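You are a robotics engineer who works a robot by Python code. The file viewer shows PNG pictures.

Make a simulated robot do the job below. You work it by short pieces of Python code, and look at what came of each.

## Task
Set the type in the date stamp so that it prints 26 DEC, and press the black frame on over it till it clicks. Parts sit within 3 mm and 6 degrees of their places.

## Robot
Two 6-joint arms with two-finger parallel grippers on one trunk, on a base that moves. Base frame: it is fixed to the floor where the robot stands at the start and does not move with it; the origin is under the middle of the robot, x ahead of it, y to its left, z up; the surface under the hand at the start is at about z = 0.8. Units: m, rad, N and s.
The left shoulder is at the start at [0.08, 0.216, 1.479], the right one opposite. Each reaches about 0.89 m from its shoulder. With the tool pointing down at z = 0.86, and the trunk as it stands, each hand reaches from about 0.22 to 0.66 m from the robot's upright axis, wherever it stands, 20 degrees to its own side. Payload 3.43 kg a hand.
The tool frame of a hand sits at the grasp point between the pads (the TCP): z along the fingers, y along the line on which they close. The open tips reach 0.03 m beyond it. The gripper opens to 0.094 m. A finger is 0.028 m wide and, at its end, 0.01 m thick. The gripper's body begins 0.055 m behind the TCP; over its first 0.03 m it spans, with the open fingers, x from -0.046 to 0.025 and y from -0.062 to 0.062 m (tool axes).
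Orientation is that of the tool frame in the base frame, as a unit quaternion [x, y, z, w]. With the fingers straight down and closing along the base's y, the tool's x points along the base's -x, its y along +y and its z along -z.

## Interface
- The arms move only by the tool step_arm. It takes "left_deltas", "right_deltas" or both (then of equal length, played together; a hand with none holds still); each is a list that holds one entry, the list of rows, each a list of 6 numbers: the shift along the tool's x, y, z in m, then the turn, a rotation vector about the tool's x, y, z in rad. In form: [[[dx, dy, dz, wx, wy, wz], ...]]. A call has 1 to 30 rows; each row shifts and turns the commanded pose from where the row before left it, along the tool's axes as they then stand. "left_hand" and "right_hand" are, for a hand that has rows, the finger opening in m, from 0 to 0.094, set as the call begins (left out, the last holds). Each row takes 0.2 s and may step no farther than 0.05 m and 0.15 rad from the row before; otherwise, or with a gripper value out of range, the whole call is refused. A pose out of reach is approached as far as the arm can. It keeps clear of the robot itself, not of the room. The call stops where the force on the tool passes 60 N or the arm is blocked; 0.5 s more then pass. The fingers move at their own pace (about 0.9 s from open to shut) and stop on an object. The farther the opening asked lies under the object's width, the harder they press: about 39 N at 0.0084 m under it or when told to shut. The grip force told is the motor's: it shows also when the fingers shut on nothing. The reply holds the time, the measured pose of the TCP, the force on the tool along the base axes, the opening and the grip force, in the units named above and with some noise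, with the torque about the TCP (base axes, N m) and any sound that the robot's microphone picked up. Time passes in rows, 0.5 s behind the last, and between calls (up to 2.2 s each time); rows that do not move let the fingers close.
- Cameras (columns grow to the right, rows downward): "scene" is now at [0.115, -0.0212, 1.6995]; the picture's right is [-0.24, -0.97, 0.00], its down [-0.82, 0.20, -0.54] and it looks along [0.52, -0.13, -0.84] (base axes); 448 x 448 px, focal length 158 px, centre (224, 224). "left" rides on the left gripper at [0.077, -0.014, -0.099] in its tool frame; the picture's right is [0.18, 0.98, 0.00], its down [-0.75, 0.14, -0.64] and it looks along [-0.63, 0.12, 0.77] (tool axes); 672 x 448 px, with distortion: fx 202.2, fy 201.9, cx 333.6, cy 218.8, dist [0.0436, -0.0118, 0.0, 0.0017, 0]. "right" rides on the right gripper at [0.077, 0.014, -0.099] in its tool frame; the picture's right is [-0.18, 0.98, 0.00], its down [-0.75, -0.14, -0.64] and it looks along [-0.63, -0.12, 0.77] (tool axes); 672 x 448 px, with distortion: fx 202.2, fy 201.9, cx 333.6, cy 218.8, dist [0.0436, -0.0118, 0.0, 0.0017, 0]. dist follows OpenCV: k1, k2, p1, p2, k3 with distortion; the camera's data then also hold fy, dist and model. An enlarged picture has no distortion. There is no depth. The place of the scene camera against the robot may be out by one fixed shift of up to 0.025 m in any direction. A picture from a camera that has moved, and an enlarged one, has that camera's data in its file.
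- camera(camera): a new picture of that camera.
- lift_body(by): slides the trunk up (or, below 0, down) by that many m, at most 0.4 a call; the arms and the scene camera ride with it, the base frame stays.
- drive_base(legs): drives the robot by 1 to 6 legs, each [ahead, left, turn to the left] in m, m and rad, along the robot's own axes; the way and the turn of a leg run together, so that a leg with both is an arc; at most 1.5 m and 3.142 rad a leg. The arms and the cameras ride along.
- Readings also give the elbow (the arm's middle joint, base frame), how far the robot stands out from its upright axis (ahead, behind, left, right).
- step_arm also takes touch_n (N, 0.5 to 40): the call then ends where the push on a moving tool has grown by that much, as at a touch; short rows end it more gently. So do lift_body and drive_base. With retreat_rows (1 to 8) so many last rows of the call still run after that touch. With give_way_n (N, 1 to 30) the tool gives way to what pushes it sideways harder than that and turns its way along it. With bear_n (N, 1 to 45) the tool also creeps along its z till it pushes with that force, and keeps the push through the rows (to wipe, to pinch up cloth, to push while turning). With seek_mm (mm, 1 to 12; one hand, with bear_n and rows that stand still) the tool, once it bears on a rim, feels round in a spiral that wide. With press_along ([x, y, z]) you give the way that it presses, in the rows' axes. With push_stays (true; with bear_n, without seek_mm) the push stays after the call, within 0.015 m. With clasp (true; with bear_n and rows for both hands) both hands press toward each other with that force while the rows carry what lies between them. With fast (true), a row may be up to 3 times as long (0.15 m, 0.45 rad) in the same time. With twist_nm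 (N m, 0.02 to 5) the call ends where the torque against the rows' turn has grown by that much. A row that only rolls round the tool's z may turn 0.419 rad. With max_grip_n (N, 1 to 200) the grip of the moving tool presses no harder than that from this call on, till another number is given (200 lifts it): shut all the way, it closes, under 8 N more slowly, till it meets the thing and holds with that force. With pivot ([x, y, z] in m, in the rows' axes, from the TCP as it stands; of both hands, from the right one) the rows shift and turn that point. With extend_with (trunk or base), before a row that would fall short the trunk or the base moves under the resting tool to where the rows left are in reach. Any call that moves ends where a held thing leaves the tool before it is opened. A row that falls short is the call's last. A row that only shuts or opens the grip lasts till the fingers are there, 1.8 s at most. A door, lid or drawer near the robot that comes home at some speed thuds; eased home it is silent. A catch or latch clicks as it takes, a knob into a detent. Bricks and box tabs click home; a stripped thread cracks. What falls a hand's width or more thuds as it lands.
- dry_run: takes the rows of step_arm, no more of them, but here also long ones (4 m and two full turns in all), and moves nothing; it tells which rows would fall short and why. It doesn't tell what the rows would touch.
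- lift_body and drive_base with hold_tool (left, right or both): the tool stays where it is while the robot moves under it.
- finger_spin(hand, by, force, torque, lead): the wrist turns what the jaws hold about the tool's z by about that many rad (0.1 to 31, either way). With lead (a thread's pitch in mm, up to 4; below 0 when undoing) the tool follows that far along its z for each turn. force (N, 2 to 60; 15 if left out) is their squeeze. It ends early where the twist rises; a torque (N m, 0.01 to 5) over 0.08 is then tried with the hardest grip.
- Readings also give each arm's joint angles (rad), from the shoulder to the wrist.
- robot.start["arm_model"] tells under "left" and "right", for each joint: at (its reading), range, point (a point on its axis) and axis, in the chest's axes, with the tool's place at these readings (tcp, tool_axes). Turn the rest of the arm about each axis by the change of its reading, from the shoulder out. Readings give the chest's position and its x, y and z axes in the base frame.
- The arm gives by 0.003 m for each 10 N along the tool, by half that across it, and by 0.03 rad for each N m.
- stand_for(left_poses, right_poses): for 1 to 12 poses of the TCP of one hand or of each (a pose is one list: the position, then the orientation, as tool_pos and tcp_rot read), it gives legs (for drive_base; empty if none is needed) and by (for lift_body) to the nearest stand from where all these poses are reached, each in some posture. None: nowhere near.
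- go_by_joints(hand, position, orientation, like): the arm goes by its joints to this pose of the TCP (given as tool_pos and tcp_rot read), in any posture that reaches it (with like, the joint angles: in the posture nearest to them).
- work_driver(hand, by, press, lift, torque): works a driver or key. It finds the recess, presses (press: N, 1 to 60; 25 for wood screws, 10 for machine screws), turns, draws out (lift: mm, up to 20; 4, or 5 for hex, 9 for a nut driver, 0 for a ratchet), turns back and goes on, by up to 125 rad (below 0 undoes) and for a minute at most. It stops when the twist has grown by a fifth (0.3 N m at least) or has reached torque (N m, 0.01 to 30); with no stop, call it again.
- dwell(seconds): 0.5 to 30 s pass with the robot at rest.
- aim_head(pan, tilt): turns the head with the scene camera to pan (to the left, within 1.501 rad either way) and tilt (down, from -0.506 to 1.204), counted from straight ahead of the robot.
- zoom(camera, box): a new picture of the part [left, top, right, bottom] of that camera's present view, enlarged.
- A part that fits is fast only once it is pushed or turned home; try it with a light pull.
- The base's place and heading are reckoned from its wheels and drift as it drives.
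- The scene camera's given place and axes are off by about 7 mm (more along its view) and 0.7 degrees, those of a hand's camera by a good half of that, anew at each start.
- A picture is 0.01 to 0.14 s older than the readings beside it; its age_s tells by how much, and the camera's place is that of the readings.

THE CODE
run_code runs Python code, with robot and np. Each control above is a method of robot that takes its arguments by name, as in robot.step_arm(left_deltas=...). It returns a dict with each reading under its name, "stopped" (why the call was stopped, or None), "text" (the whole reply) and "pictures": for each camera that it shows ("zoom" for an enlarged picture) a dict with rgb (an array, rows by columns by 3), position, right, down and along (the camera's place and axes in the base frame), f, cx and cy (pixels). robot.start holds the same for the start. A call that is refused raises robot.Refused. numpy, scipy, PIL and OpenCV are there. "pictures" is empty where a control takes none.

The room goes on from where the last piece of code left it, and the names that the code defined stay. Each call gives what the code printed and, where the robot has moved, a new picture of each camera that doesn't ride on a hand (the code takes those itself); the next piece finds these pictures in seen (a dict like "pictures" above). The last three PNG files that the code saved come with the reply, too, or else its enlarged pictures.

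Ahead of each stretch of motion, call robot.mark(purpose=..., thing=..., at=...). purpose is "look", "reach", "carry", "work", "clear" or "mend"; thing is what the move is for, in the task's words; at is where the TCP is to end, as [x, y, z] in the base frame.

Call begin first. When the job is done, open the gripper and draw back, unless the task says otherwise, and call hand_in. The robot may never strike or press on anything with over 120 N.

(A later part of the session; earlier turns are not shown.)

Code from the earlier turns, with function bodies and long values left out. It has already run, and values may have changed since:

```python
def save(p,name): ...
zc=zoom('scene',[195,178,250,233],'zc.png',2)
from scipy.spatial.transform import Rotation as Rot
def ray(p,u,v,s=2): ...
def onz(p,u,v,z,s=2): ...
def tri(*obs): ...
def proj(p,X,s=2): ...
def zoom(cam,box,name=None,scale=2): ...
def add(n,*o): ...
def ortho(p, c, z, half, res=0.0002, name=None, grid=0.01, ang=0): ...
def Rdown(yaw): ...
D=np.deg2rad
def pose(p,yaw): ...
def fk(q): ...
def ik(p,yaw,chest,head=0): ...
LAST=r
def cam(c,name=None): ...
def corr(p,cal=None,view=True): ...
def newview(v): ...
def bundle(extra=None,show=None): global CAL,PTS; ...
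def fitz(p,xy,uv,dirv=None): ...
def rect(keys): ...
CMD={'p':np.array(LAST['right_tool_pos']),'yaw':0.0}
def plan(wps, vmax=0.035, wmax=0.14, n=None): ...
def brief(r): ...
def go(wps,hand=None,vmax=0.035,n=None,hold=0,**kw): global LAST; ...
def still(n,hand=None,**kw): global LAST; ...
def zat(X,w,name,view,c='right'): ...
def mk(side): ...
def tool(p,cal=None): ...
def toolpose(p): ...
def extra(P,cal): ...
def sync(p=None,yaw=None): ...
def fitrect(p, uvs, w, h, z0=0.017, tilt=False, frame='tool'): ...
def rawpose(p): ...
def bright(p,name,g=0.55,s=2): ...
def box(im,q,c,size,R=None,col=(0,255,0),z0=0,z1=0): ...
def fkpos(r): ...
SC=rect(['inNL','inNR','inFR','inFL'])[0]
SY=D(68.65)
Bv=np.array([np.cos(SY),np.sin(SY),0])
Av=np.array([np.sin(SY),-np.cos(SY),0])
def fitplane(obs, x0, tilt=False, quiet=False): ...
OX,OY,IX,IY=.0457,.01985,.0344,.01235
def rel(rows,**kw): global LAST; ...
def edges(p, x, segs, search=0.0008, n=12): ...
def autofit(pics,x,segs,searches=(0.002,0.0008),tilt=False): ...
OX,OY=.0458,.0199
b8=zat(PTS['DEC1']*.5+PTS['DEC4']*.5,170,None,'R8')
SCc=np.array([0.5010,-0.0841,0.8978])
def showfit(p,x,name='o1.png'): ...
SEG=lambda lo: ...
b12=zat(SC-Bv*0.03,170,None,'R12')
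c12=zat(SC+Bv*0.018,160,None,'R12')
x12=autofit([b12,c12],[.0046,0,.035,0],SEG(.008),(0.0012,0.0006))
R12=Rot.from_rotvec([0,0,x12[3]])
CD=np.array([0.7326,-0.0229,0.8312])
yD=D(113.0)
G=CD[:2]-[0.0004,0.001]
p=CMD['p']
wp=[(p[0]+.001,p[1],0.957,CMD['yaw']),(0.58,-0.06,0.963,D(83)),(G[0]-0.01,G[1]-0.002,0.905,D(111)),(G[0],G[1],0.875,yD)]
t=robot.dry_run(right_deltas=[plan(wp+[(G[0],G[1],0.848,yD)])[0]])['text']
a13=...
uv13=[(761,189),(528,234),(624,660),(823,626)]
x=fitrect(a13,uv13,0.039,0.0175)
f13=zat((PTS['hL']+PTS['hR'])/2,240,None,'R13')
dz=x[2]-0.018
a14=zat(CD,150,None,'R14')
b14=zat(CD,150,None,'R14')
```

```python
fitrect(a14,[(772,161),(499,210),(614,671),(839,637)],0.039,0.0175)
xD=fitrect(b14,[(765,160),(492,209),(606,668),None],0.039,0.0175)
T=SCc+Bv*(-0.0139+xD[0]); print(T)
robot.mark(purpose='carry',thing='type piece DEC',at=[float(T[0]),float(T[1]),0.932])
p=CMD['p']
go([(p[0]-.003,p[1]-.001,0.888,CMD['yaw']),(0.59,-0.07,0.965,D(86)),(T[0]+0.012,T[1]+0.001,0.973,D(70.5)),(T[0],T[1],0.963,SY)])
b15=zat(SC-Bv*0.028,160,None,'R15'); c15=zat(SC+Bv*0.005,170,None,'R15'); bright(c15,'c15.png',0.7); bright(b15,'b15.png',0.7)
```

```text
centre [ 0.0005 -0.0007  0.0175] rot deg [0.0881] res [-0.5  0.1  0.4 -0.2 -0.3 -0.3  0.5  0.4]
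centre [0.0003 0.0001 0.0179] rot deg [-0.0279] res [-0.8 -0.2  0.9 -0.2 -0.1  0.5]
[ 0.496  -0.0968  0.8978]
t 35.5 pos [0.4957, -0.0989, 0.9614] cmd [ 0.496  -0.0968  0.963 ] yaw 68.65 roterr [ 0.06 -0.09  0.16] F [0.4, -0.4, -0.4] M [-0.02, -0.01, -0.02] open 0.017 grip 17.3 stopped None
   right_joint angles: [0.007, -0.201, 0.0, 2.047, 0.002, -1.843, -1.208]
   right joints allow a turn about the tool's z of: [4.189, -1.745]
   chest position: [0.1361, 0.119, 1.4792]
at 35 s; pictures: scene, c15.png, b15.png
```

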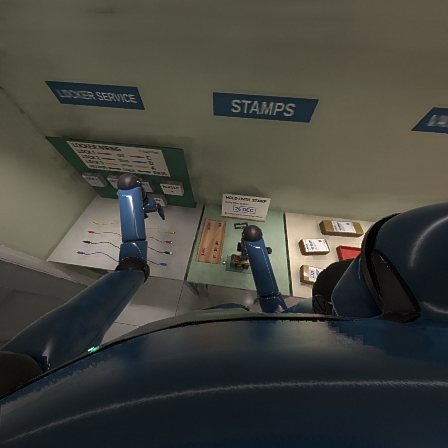

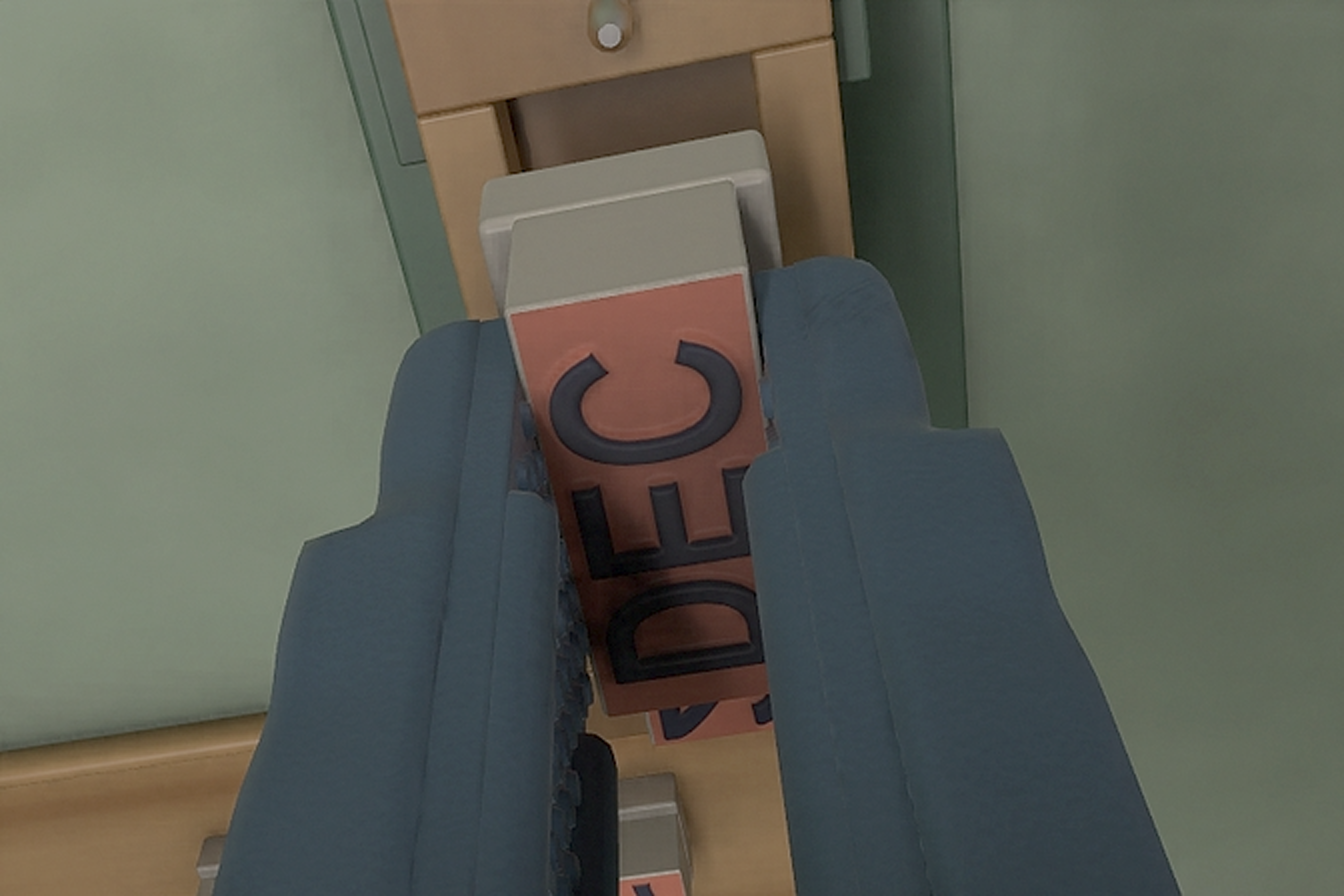

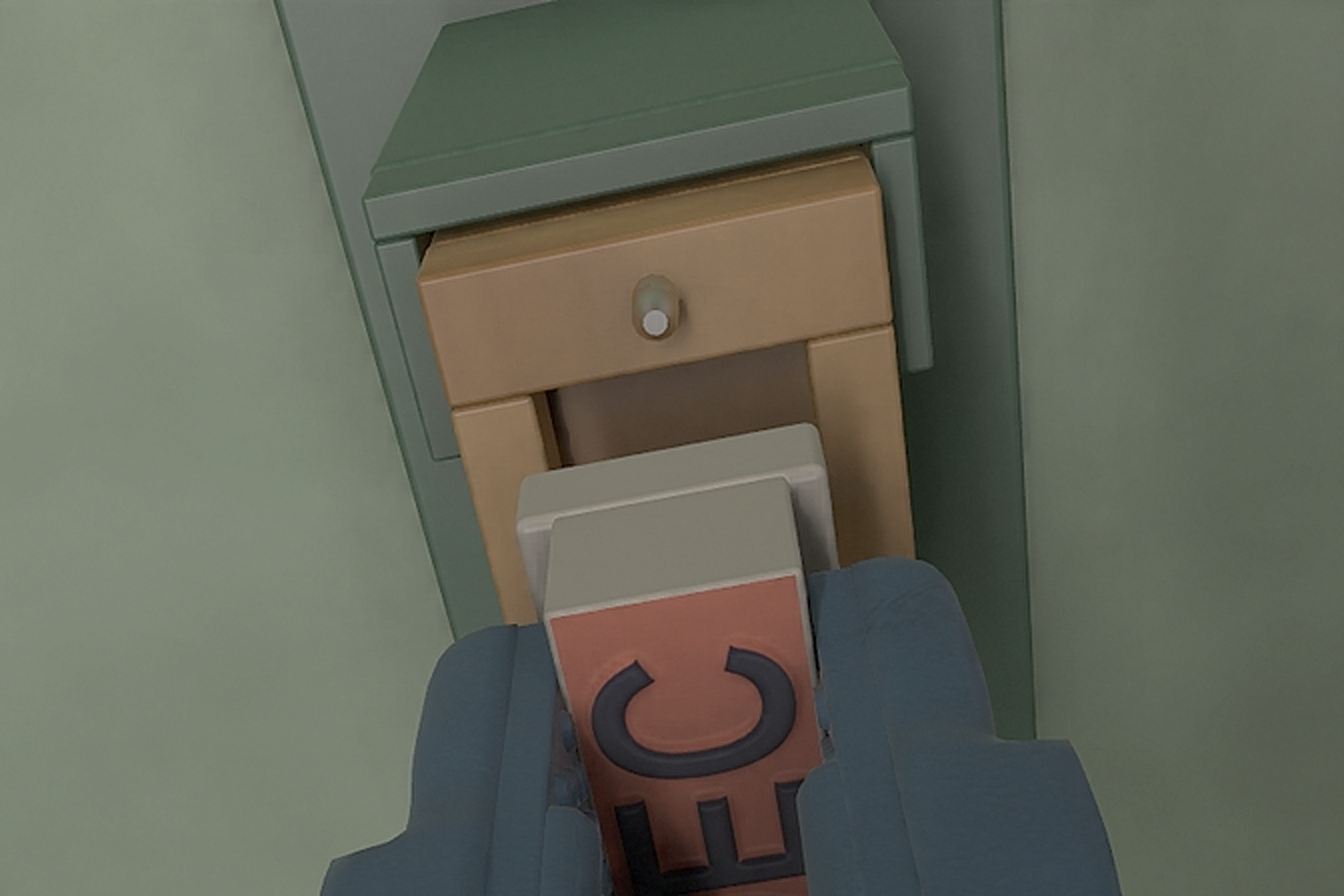

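```python
x15=autofit([b15,c15],[-.0140,0,.0645,0],SEG(.016),(0.0012,0.0006))
ob=[(b15,418,282,OX,-OY,0),(b15,880,186,OX,OY,0),(b15,451,409,IX,-OY,0),(b15,893,322,IX,OY,0),(b15,505,620,None,-OY,0),(b15,915,555,None,OY,0),(b15,655,322,.0403,0,-.0075),
(c15,625,738,-.046,None,0),(c15,653,746,-.0333,-.00875,-.0174),(c15,772,730,-.0333,None,-.0174)]
x15b=fitplane(ob,[-.014,0,.0645])
xD=fitrect(c15,[(746,268),(505,312),(604,717),None],0.039,0.0175)
for uv in [(530,476),(808,423)]: print('foot',onz(tool(b15),*uv,xD[2]+.0255))
for uv in [(516,527),(827,468)]: print('foot top',onz(tool(b15),*uv,xD[2]+.0168))
for uv in [(485,60),(785,8)]: print('foot at rest',onz(tool(a14),*uv,.0175+.0255))
```

```text
centre [-14.87   0.25  64.45] rot 0.31 {(None, 0.0199, 0): (21, -0.0, 0.06), (None, -0.0199, 0): (24, 0.0, 0.1), (0.0344, None, 0): (24, -0.0, 0.04)}
centre [-15.12   0.3   64.64] rot deg [0.11] res mm [-0.33  0.04 -0.16  0.02  0.03  0.04  0.14  0.05 -0.03  0.08  0.34 -0.1  -0.08  0.12 -0.09 -0.06]
centre [ 0.     -0.0001  0.0183] rot deg [0.1364] res [-0.7  0.5  0.5 -0.9  0.3  0.5]
foot [ 0.0197 -0.0111  0.0438]
foot [0.0197 0.0113 0.0438]
foot top [ 0.0193 -0.0118  0.0351]
foot top [0.0194 0.012  0.0351]
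foot at rest [ 0.0203 -0.0116  0.043 ]
foot at rest [0.0199 0.0109 0.043 ]
at 35 s; pictures: none, as the robot has not moved
```

```python
r=rel([[-.0005,.0002,.003,0,0,D(.1)],[-.0003,.0001,.004,0,0,0],[-.0003,0,.004,0,0,0],[0,0,.004,0,0,0]]+[[0,0,.003,0,0,0]]*3+[[0,0,.002,0,0,0]]*2+[[0,0,.001,0,0,0]]*4,touch_n=3)
b16=zat(SC-Bv*0.028,170,None,'R16'); c16=zat(SC-Bv*0.003+[0,0,.008],270,None,'R16'); bright(c16,'c16.png',0.7)
print(rawpose(c16)[0],fkpos(LAST))
```

```text
t 37.5 pos [0.4982, -0.0959, 0.9418] cmd [ 0.4962 -0.0957  0.931 ] yaw 68.55 roterr [ 0.06 -0.09  0.35] F [-0.6, 0.1, -0.3] M [-0.02, -0.01, -0.01] open 0.017 grip 17.3 stopped stopped in row 8 (right hand): the force on the tool changed by as much as was asked; the commanded pose now lies on the row's line, as far along as the tool got
   right_joint angles: [0.0, -0.208, 0.0, 1.988, 0.002, -1.778, -1.201]
   right joints allow a turn about the tool's z of: [4.189, -1.745]
   chest position: [0.1359, 0.1192, 1.4792]
   stopped in row 8 (right hand): the force on the tool changed by as much as was asked; the commanded pose now lies on the row's line, as far along as the tool got
[ 0.497  -0.0963  0.9416] [ 0.4955 -0.0963  0.9419]
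at 38 s; pictures: scene, c16.png
```

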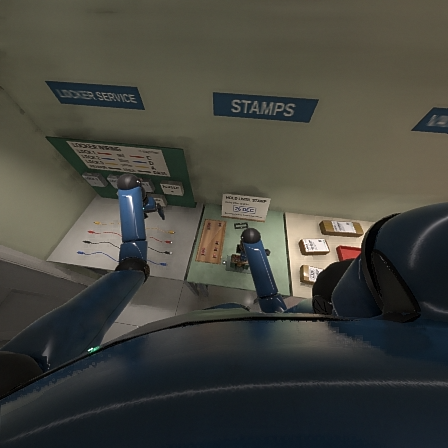

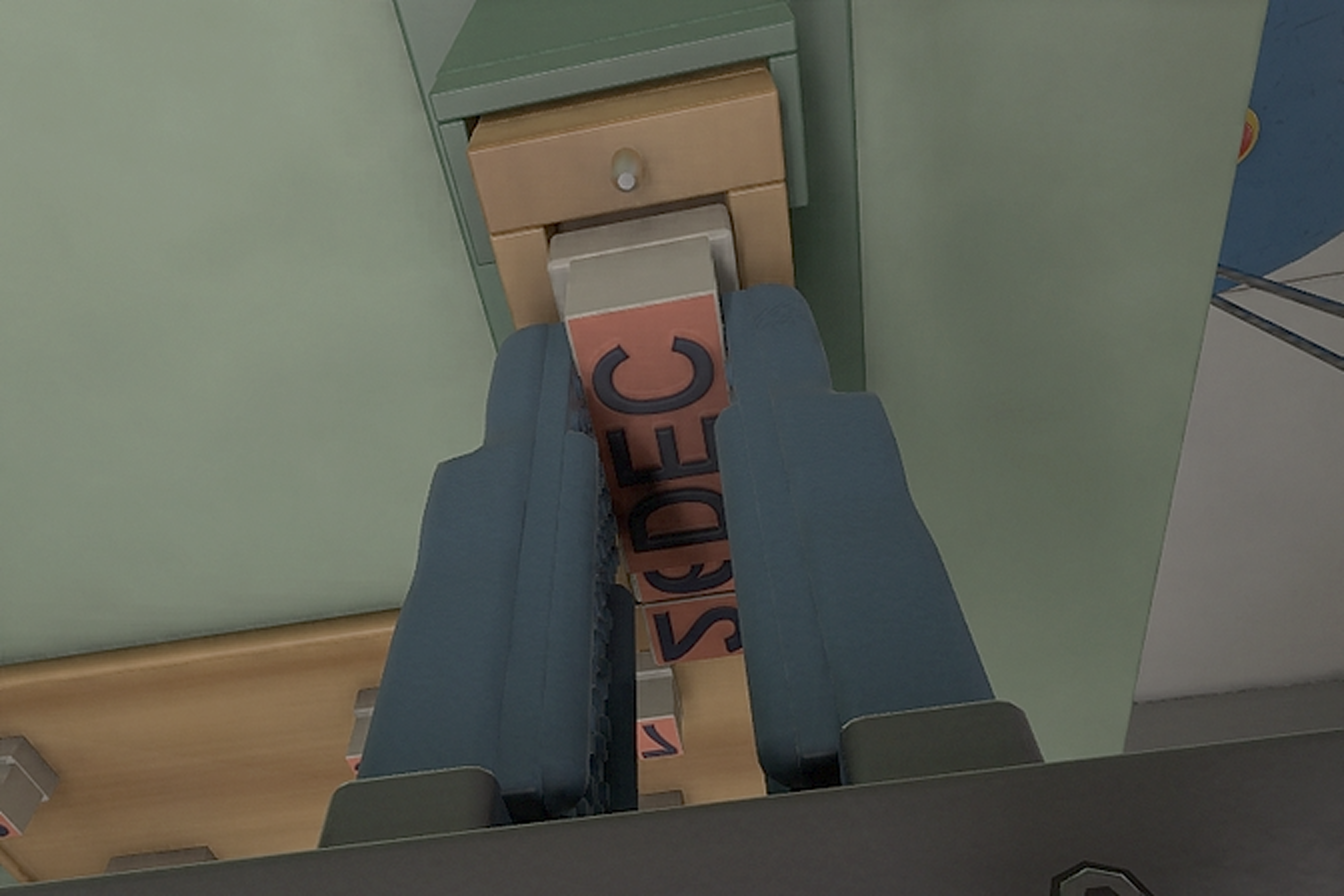

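```python
x16=autofit([b16],[-.0140,0,.0438,0],SEG(.021),(0.0012,0.0006))
d16=zat(SC-Bv*0.032,112,None,'R16'); bright(d16,'d16.png',0.7)
x16=autofit([b16,d16],[-.0140,0,.0438,0],SEG(.021),(0.0012,0.0006))
e16=zat(SC+Bv*0.014+[0,0,.017],112,None,'R16'); bright(e16,'e16.png',0.7)
g16=zat(SC,40,None,'S1',c='scene'); bright(g16,'g16.png',0.7)
```

```text
centre [-14.64  -0.15  43.93] rot 0.37 {(None, 0.0199, 0): (12, -0.0, 0.05), (None, -0.0199, 0): (12, 0.0, 0.12), (0.0344, None, 0): (12, -0.0, 0.03)}
centre [-14.54  -0.08  43.66] rot 0.18 {(None, 0.0199, 0): (24, -0.0, 0.03), (None, -0.0199, 0): (20, 0.0, 0.08), (0.0344, None, 0): (24, 0.0, 0.02)}
at 38 s; pictures: d16.png, e16.png, g16.png
```

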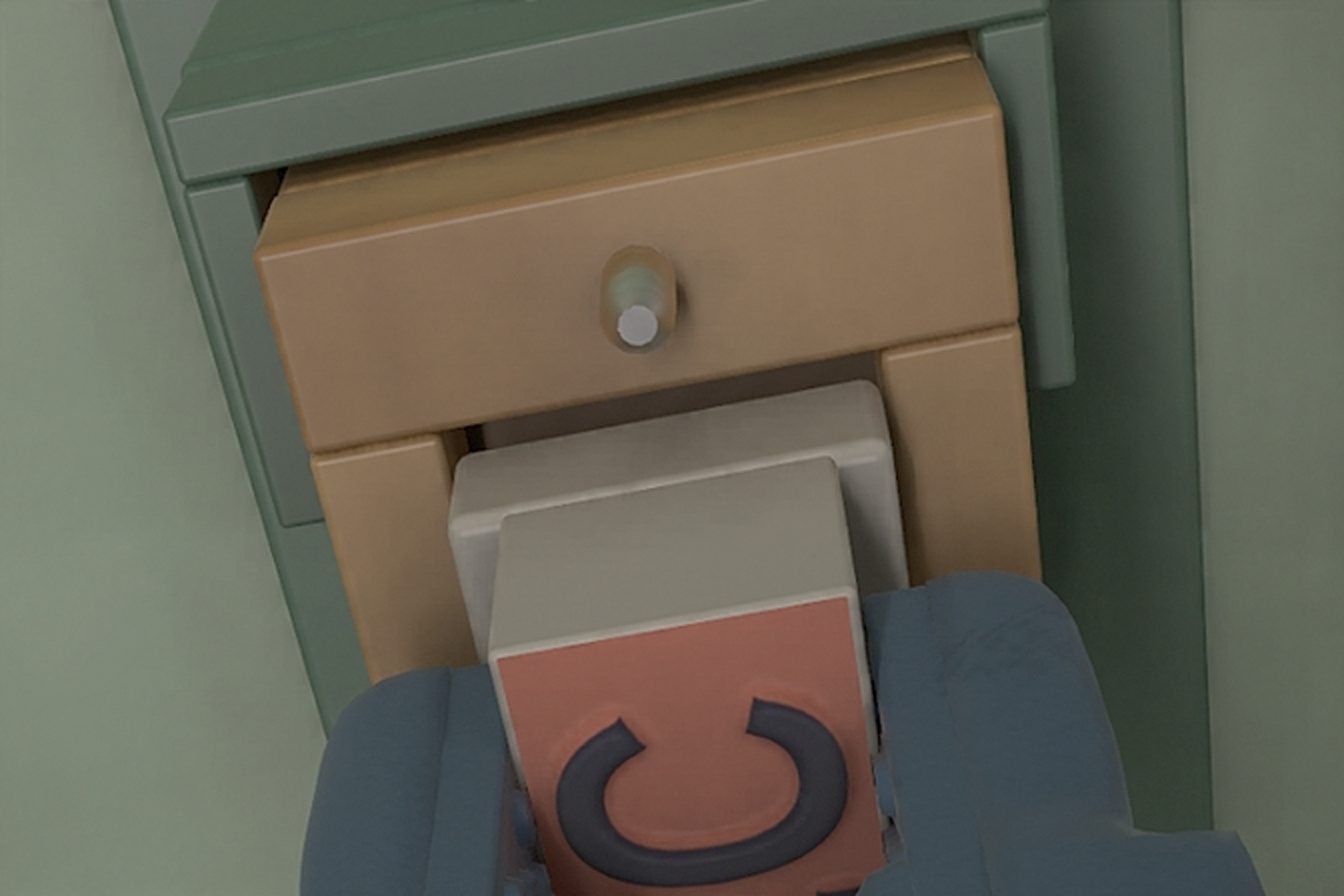

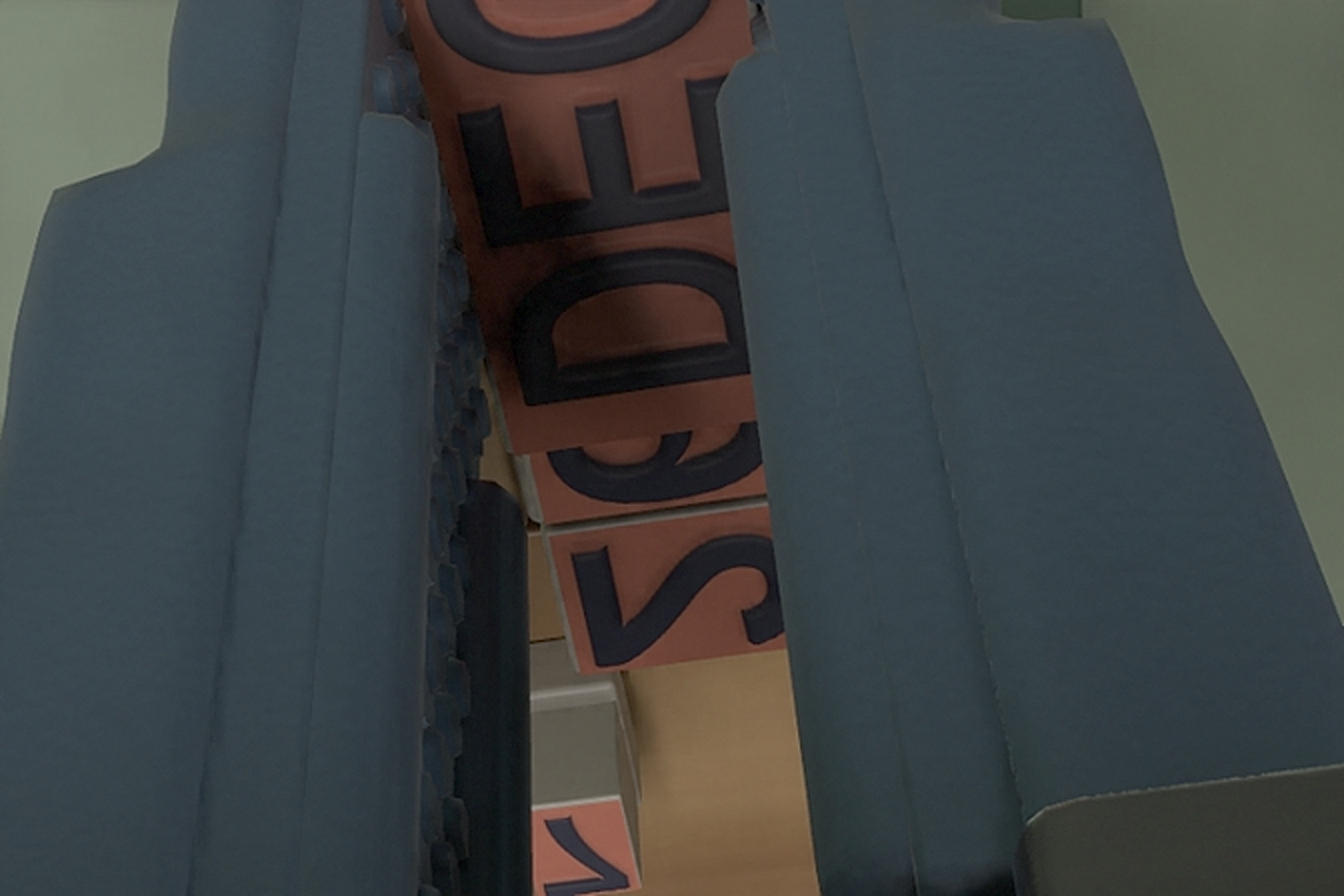

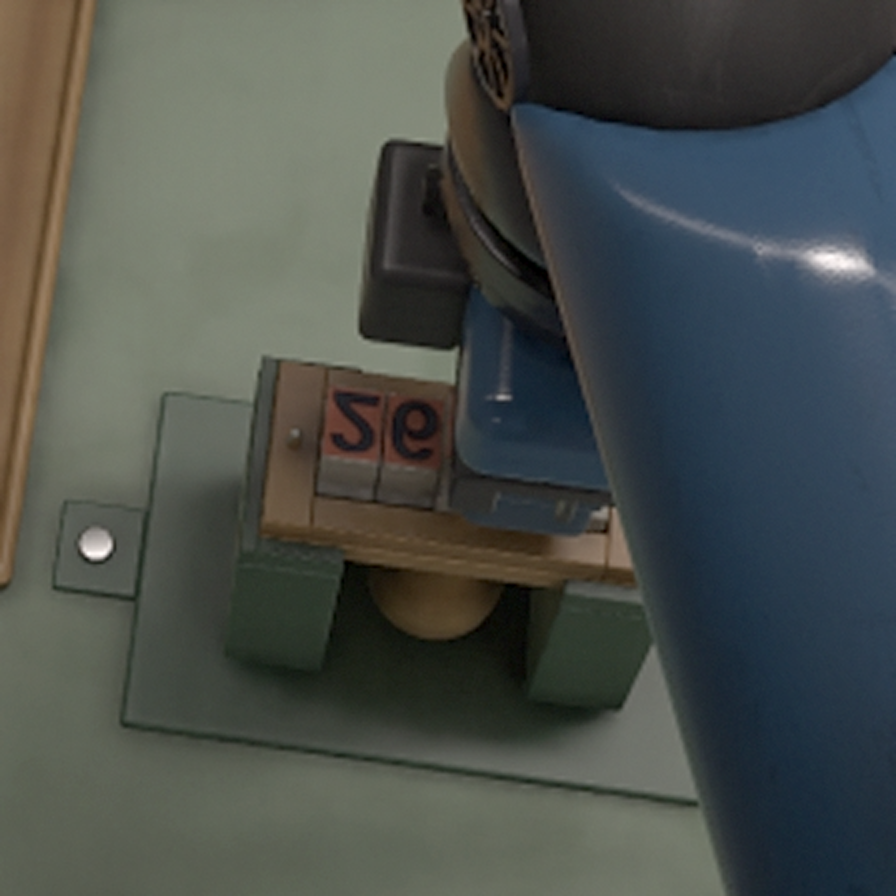

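```python
def fitD(ob):
    return fitplane(ob,[0,0,.018],True)
H=.0255
o16=[(d16,855,590,.0195,.00875,0),(d16,489,654,.0195,-.00875,0),(e16,511,458,-.0195,-.00875,0),(e16,750,421,-.0195,None,0),(d16,470,453,.0195,None,H),(d16,860,380,.0195,None,H),(d16,448,530,.0195,-.01185,.0168),(d16,891,453,.0195,.01185,.0168)]
o15=[(c15,746,268,.0195,.00875,0),(c15,505,312,.0195,-.00875,0),(c15,604,717,-.0195,-.00875,0),(b15,530,476,.0195,None,H),(b15,808,423,.0195,None,H),(b15,516,527,.0195,-.01185,.0168),(b15,827,468,.0195,.01185,.0168)]
o14=[(a14,772,161,.0195,.00875,0),(a14,499,210,.0195,-.00875,0),(a14,614,671,-.0195,-.00875,0),(a14,839,637,-.0195,.00875,0),(a14,485,61,.0195,None,H),(a14,780,7,.0195,None,H),(a14,469,119,.0195,-.01185,.0168),(a14,801,58,.0195,.01185,.0168)]
for o in (o14,o15,o16): xd=fitD(o)
Rd=Rot.from_rotvec([xd[4],xd[5],xd[3]]); Rs=Rot.from_rotvec([0,0,x16[3]])
for sx in (1,-1):
    for sy in (1,-1): print(sx,sy,1000*Rs.inv().apply(Rd.apply([sx*.0195,sy*.01185,H])+xd[:3]-x16[:3]))
for uv in [(543,526),(765,494),(578,675),(785,649)]: print('top',1000*Rs.inv().apply(onz(tool(e16),*uv,x16[2]-.0173)-x16[:3]))
for uv in [(545,640),(535,530)]: print('stamp',1000*Rs.inv().apply(onz(tool(e16),*uv,x16[2])-x16[:3]))
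for uv in [(441,432),(880,349),(256,258),(1000,105)]: print('stamp',1000*Rs.inv().apply(onz(tool(d16),*uv,x16[2])-x16[:3]))
for uv in [(580,600),(797,566),(610,724),(813,693)]: print('top12',1000*R12.inv().apply(onz(tool(c12),*uv,x12[2]-.0173)-x12[:3]))
```

```text
centre [ 0.27 -0.67 17.74] rot deg [0.14 0.04 0.13] res mm [ 0.15  0.03  0.12 -0.06 -0.02  0.01  0.07 -0.    0.29  0.18 -0.39 -0.06 -0.4   0.08]
centre [ 0.07 -0.06 18.09] rot deg [ 0.05 -0.33  0.34] res mm [ 0.12  0.03  0.02 -0.03  0.04 -0.08  0.09  0.17 -0.29  0.01 -0.15  0.07]
centre [ 0.03  0.   18.01] rot deg [ 0.07 -0.06  0.39] res mm [ 0.12  0.03  0.18 -0.05 -0.07  0.08  0.07  0.29  0.26 -0.29 -0.02 -0.56 -0.03]
1 1 [34.2678 11.8744 -0.2978]
1 -1 [ 34.2224 -11.8255  -0.2715]
-1 1 [-4.7312 11.9494 -0.0298]
-1 -1 [ -4.7766 -11.7505  -0.0034]
top [-17.6666  -8.8134 -17.3   ]
top [-17.6411   5.4056 -17.3   ]
top [-31.2448  -8.8189 -17.3   ]
top [-31.4318   5.1272 -17.3   ]
stamp [-44.1511 -13.0386  -0.    ]
stamp [-33.0015 -11.8225  -0.    ]
stamp [ 35.8728 -12.2903  -0.    ]
stamp [35.8916 12.2719 -0.    ]
stamp [ 46.8226 -19.7659  -0.    ]
stamp [47.0781 19.8168 -0.    ]
top12 [-19.7927  -8.6357 -17.3   ]
top12 [-19.5753   8.8639 -17.3   ]
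top12 [-33.5617  -8.5665 -17.3   ]
top12 [-33.2257   8.8206 -17.3   ]
at 38 s; pictures: none, as the robot has not moved
```

```python
CMD['p'][2]=0.9420
r=rel([[.0007,0,0,0,0,0],[0,0,.001,0,0,0]]+[[0,0,.002,0,0,0]]*3+[[0,0,.001,0,0,0]]*5,touch_n=3)
d17=zat(SC-Bv*0.032,112,None,'R17'); bright(d17,'d17.png',0.7)
e17=zat(SC+Bv*0.014+[0,0,.017],112,None,'R17'); bright(e17,'e17.png',0.7)
print(rawpose(d17)[0],fkpos(LAST))
```

```text
t 40.0 pos [0.4966, -0.0978, 0.9316] cmd [ 0.4959 -0.0963  0.93  ] yaw 68.55 roterr [ 0.06 -0.09  0.35] F [0.3, 0.0, 1.0] M [0.0, -0.02, -0.04] open 0.017 grip 16.8 stopped stopped in row 9 (right hand): the force on the tool changed by as much as was asked; the commanded pose now lies on the row's line, as far along as the tool got
   right_joint angles: [0.003, -0.209, 0.0, 1.96, 0.002, -1.749, -1.204]
   right joints allow a turn about the tool's z of: [4.189, -1.745]
   chest position: [0.1358, 0.1191, 1.4792]
   stopped in row 9 (right hand): the force on the tool changed by as much as was asked; the commanded pose now lies on the row's line, as far along as the tool got
[ 0.4959 -0.0976  0.9332] [ 0.4958 -0.0972  0.9327]
at 40 s; pictures: scene, d17.png, e17.png
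```

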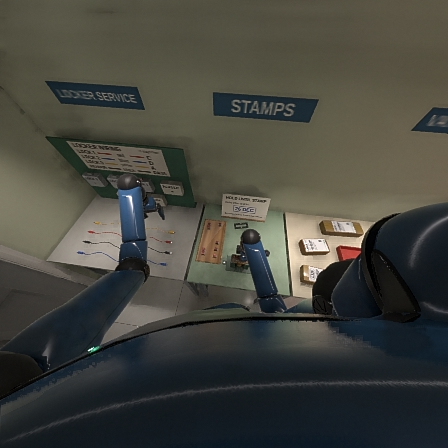

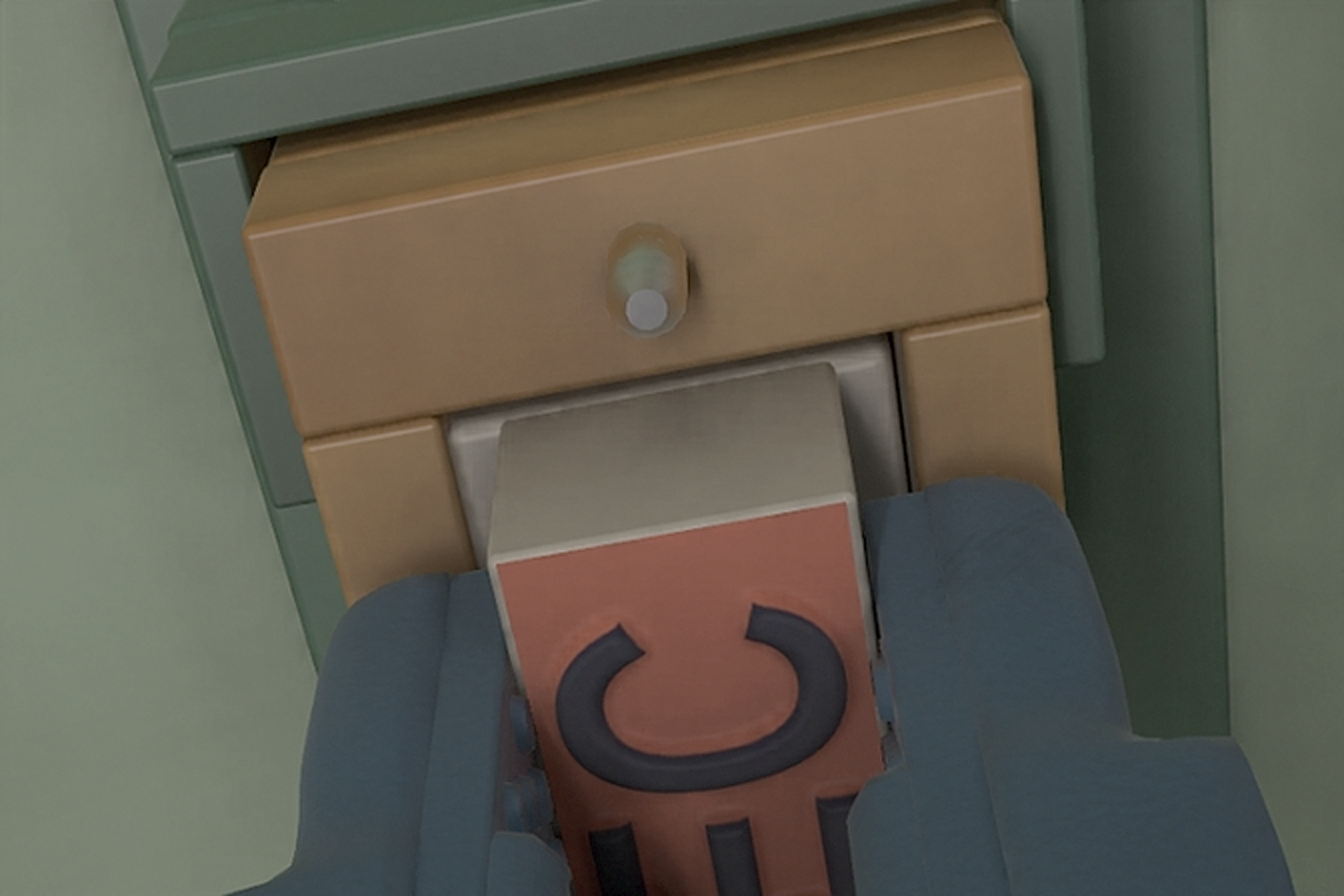

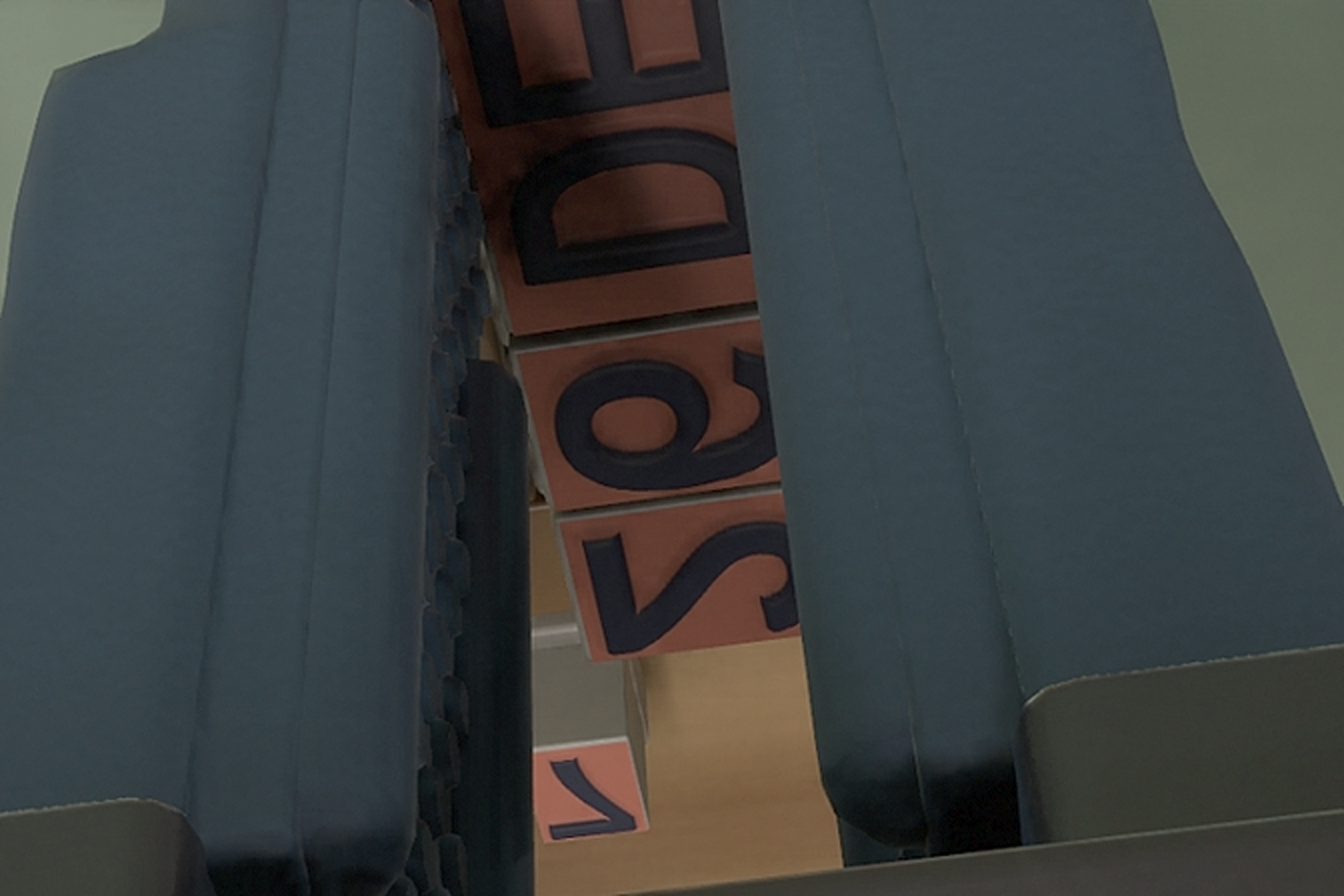

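```python
CMD['p'][2]=0.9328
robot.mark(purpose='clear',thing='type piece DEC',at=[0.496,-0.096,0.96])
still(1,hand=0.034)
c18=zat(SC-Bv*0.005+[0,0,.008],260,None,'R18'); bright(c18,'c18.png',0.7)
zs=zoom('scene',[210,180,285,255],None); zs['view']='S1'; bright(zs,'zs.png',0.7)
bright(f13,'f13.png',0.7)
Z=corr(zc); FC=(PTS['hL']+PTS['hR'])/2
ab=lambda X: np.array([(X-FC)@Av,(X-FC)@Bv,X[2]])
for uv in [(98,441),(100,420),(768,494)]:
    for z in (.800,.806,.812): print(uv,ab(onz(Z,*uv,z)))
for uv in [(89,59),(822,132)]:
    for z in (.92,.94,.96,.98): print(uv,ab(onz(Z,*uv,z)))
```

```text
t 40.5 pos [0.4963, -0.097, 0.9312] cmd [ 0.4959 -0.0963  0.9328] yaw 68.55 roterr [ 0.06 -0.09  0.35] F [0.6, 0.1, -0.4] M [0.01, -0.02, -0.01] open 0.0342 grip 0.0 stopped None
   right_mean force: [0.25, -0.31, 0.24]
   right_joint angles: [0.002, -0.211, 0.0, 1.962, 0.002, -1.749, -1.203]
   right joints allow a turn about the tool's z of: [4.189, -1.745]
   chest position: [0.136, 0.119, 1.4792]
(98, 441) [0.0546 0.1419 0.8   ]
(98, 441) [0.0498 0.1402 0.806 ]
(98, 441) [0.0451 0.1385 0.812 ]
(100, 420) [0.0666 0.1436 0.8   ]
(100, 420) [0.0618 0.1419 0.806 ]
(100, 420) [0.057  0.1402 0.812 ]
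(768, 494) [ 0.0674 -0.1586  0.8   ]
(768, 494) [ 0.0626 -0.1583  0.806 ]
(768, 494) [ 0.0578 -0.1579  0.812 ]
(89, 59) [0.1678 0.1567 0.92  ]
(89, 59) [0.1468 0.1498 0.94  ]
(89, 59) [0.1257 0.1429 0.96  ]
(89, 59) [0.1046 0.136  0.98  ]
(822, 132) [ 0.1698 -0.1611  0.92  ]
(822, 132) [ 0.1487 -0.1599  0.94  ]
(822, 132) [ 0.1276 -0.1586  0.96  ]
(822, 132) [ 0.1065 -0.1573  0.98  ]
at 41 s; pictures: scene, c18.png, zs.png, f13.png
```

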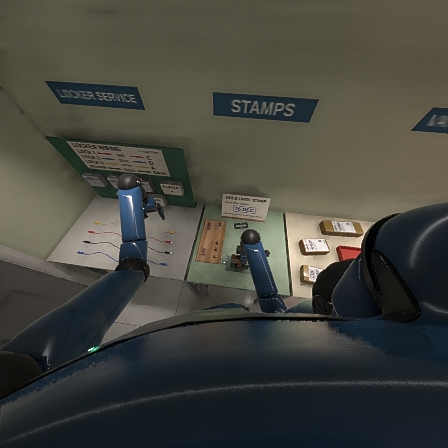

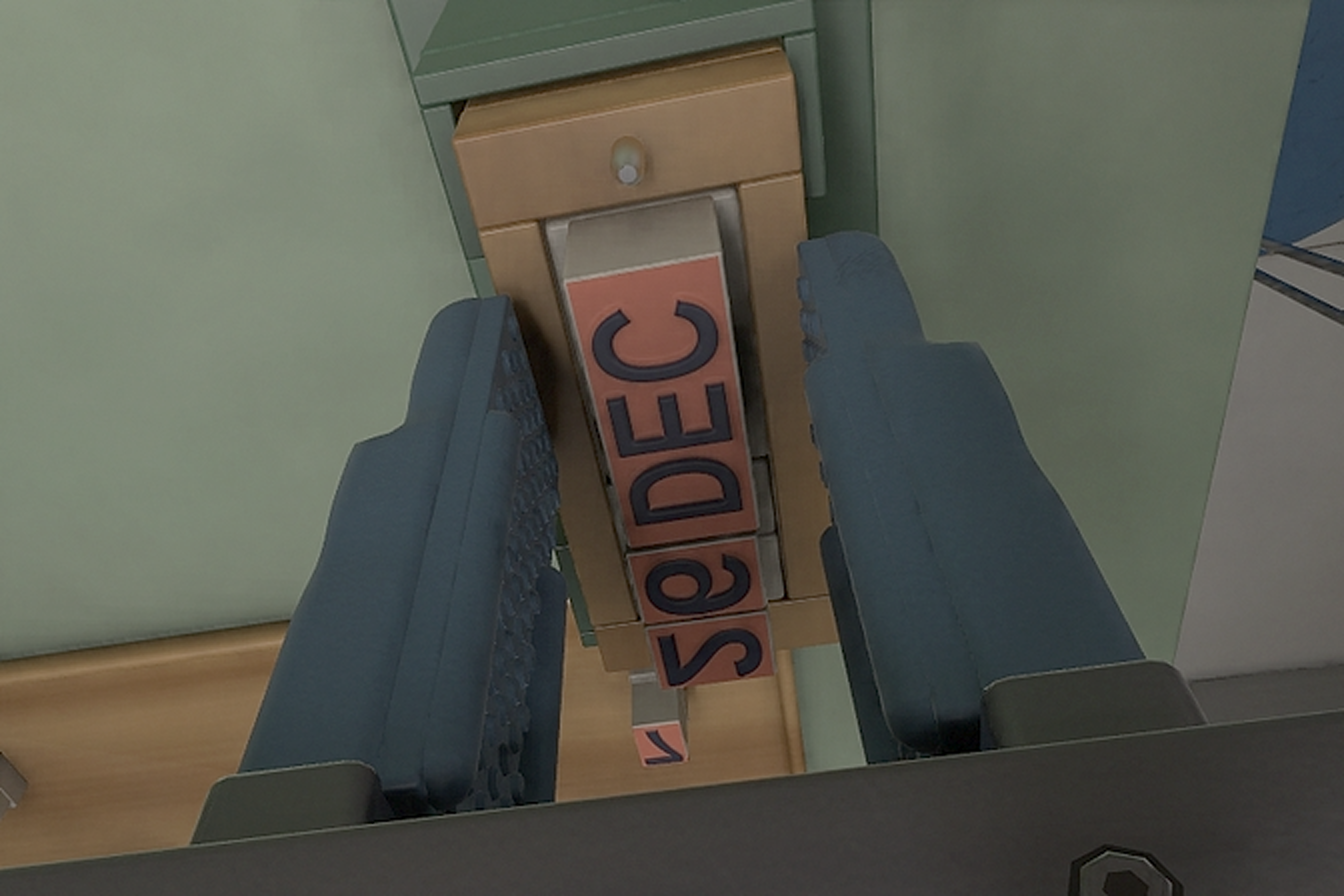

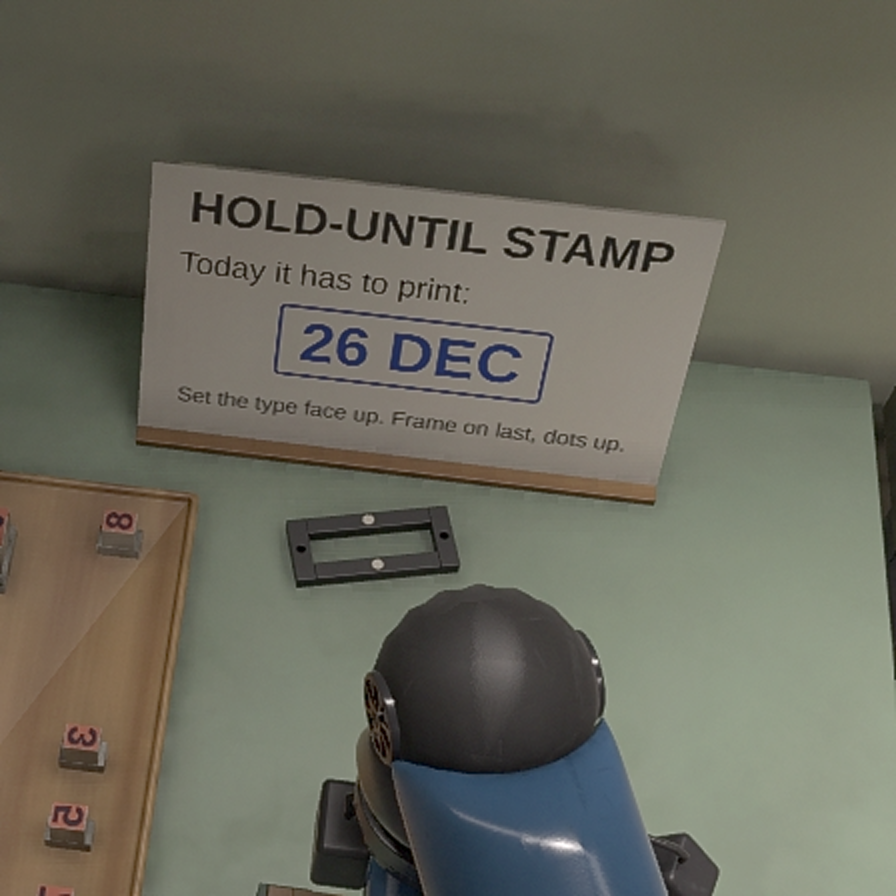

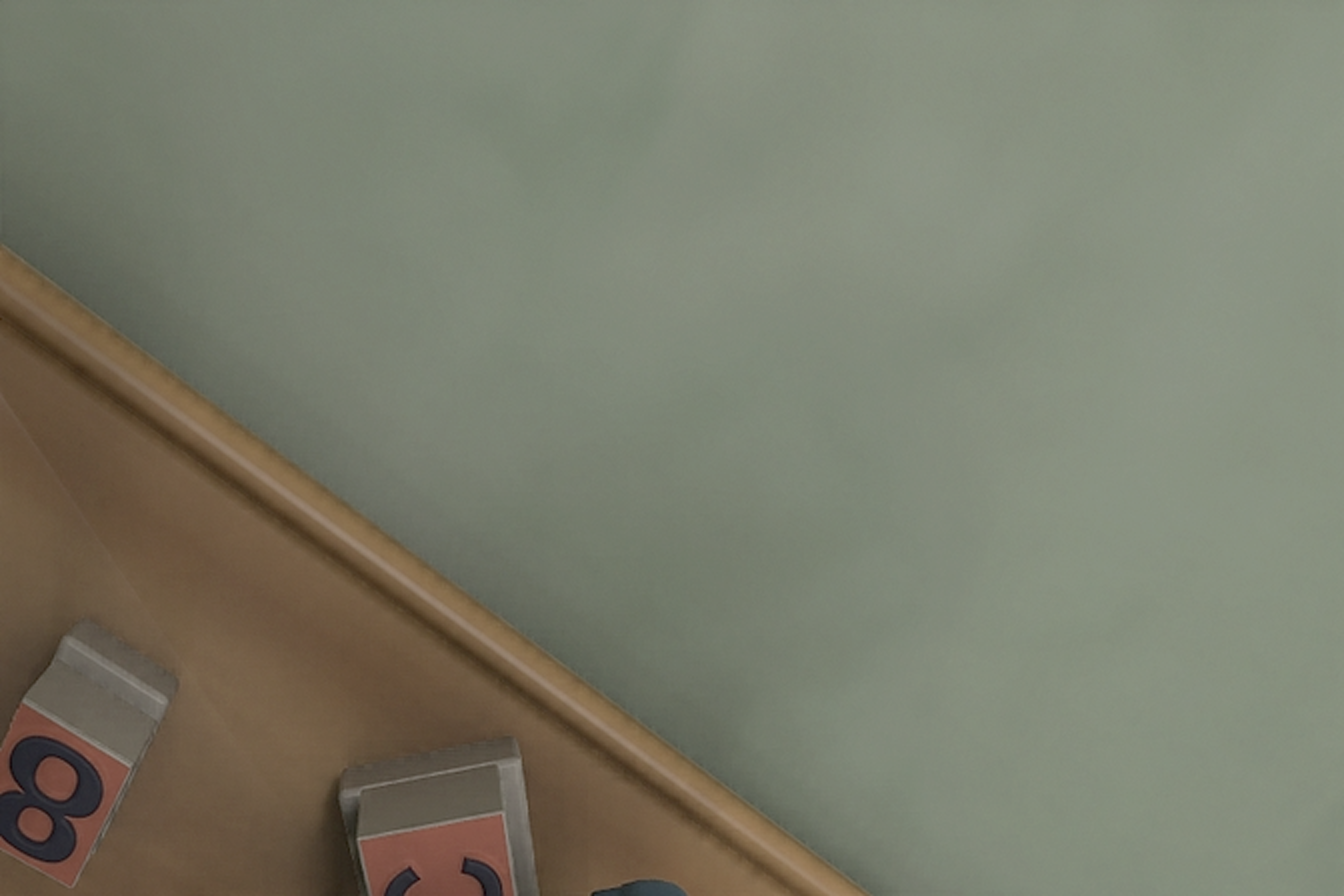

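```python
d=PTS['hL']-PTS['hR']; yF=np.arctan2(d[1],d[0]); G=FC[:2]-[0.0008,0.0008]; print(FC,np.degrees(yF))
for P_,y_ in (((G[0],G[1],0.8315),yF),((0.501,-0.084,0.962),SY),((0.53,-0.09,0.965),SY)): print(ik(P_,y_,np.array([0.136,0.119,1.439])))
p=CMD['p']
wp=[(p[0]+.001,p[1],0.957,CMD['yaw']),(0.59,-0.124,0.963,D(73)),(G[0]-0.014,G[1]+0.004,0.92,yF-D(1)),(G[0],G[1],0.897,yF)]
t=robot.dry_run(right_deltas=[plan(wp)[0]])['text']; print(t)
if 'every row' in t:
    robot.mark(purpose='reach',thing='black frame',at=[float(G[0]),float(G[1]),0.832])
    go(wp,hand=0.056)
    r=robot.lift_body(by=-0.04); LAST=r; CMD['p'][2]-=0.04; brief(r)
    a19=zat(FC+[0,-.008,0],250,None,'R19'); bright(a19,'a19.png',0.55); print(rawpose(a19)[0],fkpos(LAST))
```

```text
[ 0.7519 -0.1723  0.8092] 82.68367875766037
(array([ 0.1419,  0.6715,  0.5547,  0.0001, -1.2263, -1.5852]), np.float64(1.27825909706917e-11))
(array([-0.044 , -0.1588,  2.1357,  0.0001, -1.977 , -1.1543]), np.float64(2.7548958095156834e-15))
(array([-0.0208, -0.0768,  2.0651,  0.0001, -1.9884, -1.1775]), np.float64(2.310906223302336e-09))
every row is in reach
t 43.2 pos [0.7516, -0.1739, 0.8952] cmd [ 0.7511 -0.1731  0.897 ] yaw 82.68 roterr [-0.09 -0.08 -0.06] F [0.4, 0.1, -0.5] M [-0.01, -0.03, 0.01] open 0.0562 grip 0.1 stopped None
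   right_joint angles: [0.141, 0.609, 0.0, 0.756, -0.002, -1.363, -1.583]
   right joints allow a turn about the tool's z of: [4.538, -1.396]
   chest position: [0.1362, 0.119, 1.4792]
t 44.3 pos [0.7519, -0.1732, 0.8571] cmd [ 0.7511 -0.1731  0.857 ] yaw 82.68 roterr [-0.17 -0.15 -0.06] F [0.2, 0.1, -0.4] M [0.01, 0.0, 0.0] open 0.0562 grip 0.0 stopped None
   right_joint angles: [0.141, 0.609, 0.0, 0.756, -0.002, -1.363, -1.583]
   chest position: [0.1354, 0.1209, 1.4395]
[ 0.7508 -0.1724  0.8576] [ 0.751  -0.1717  0.8578]
at 44 s; pictures: scene, a19.png
```

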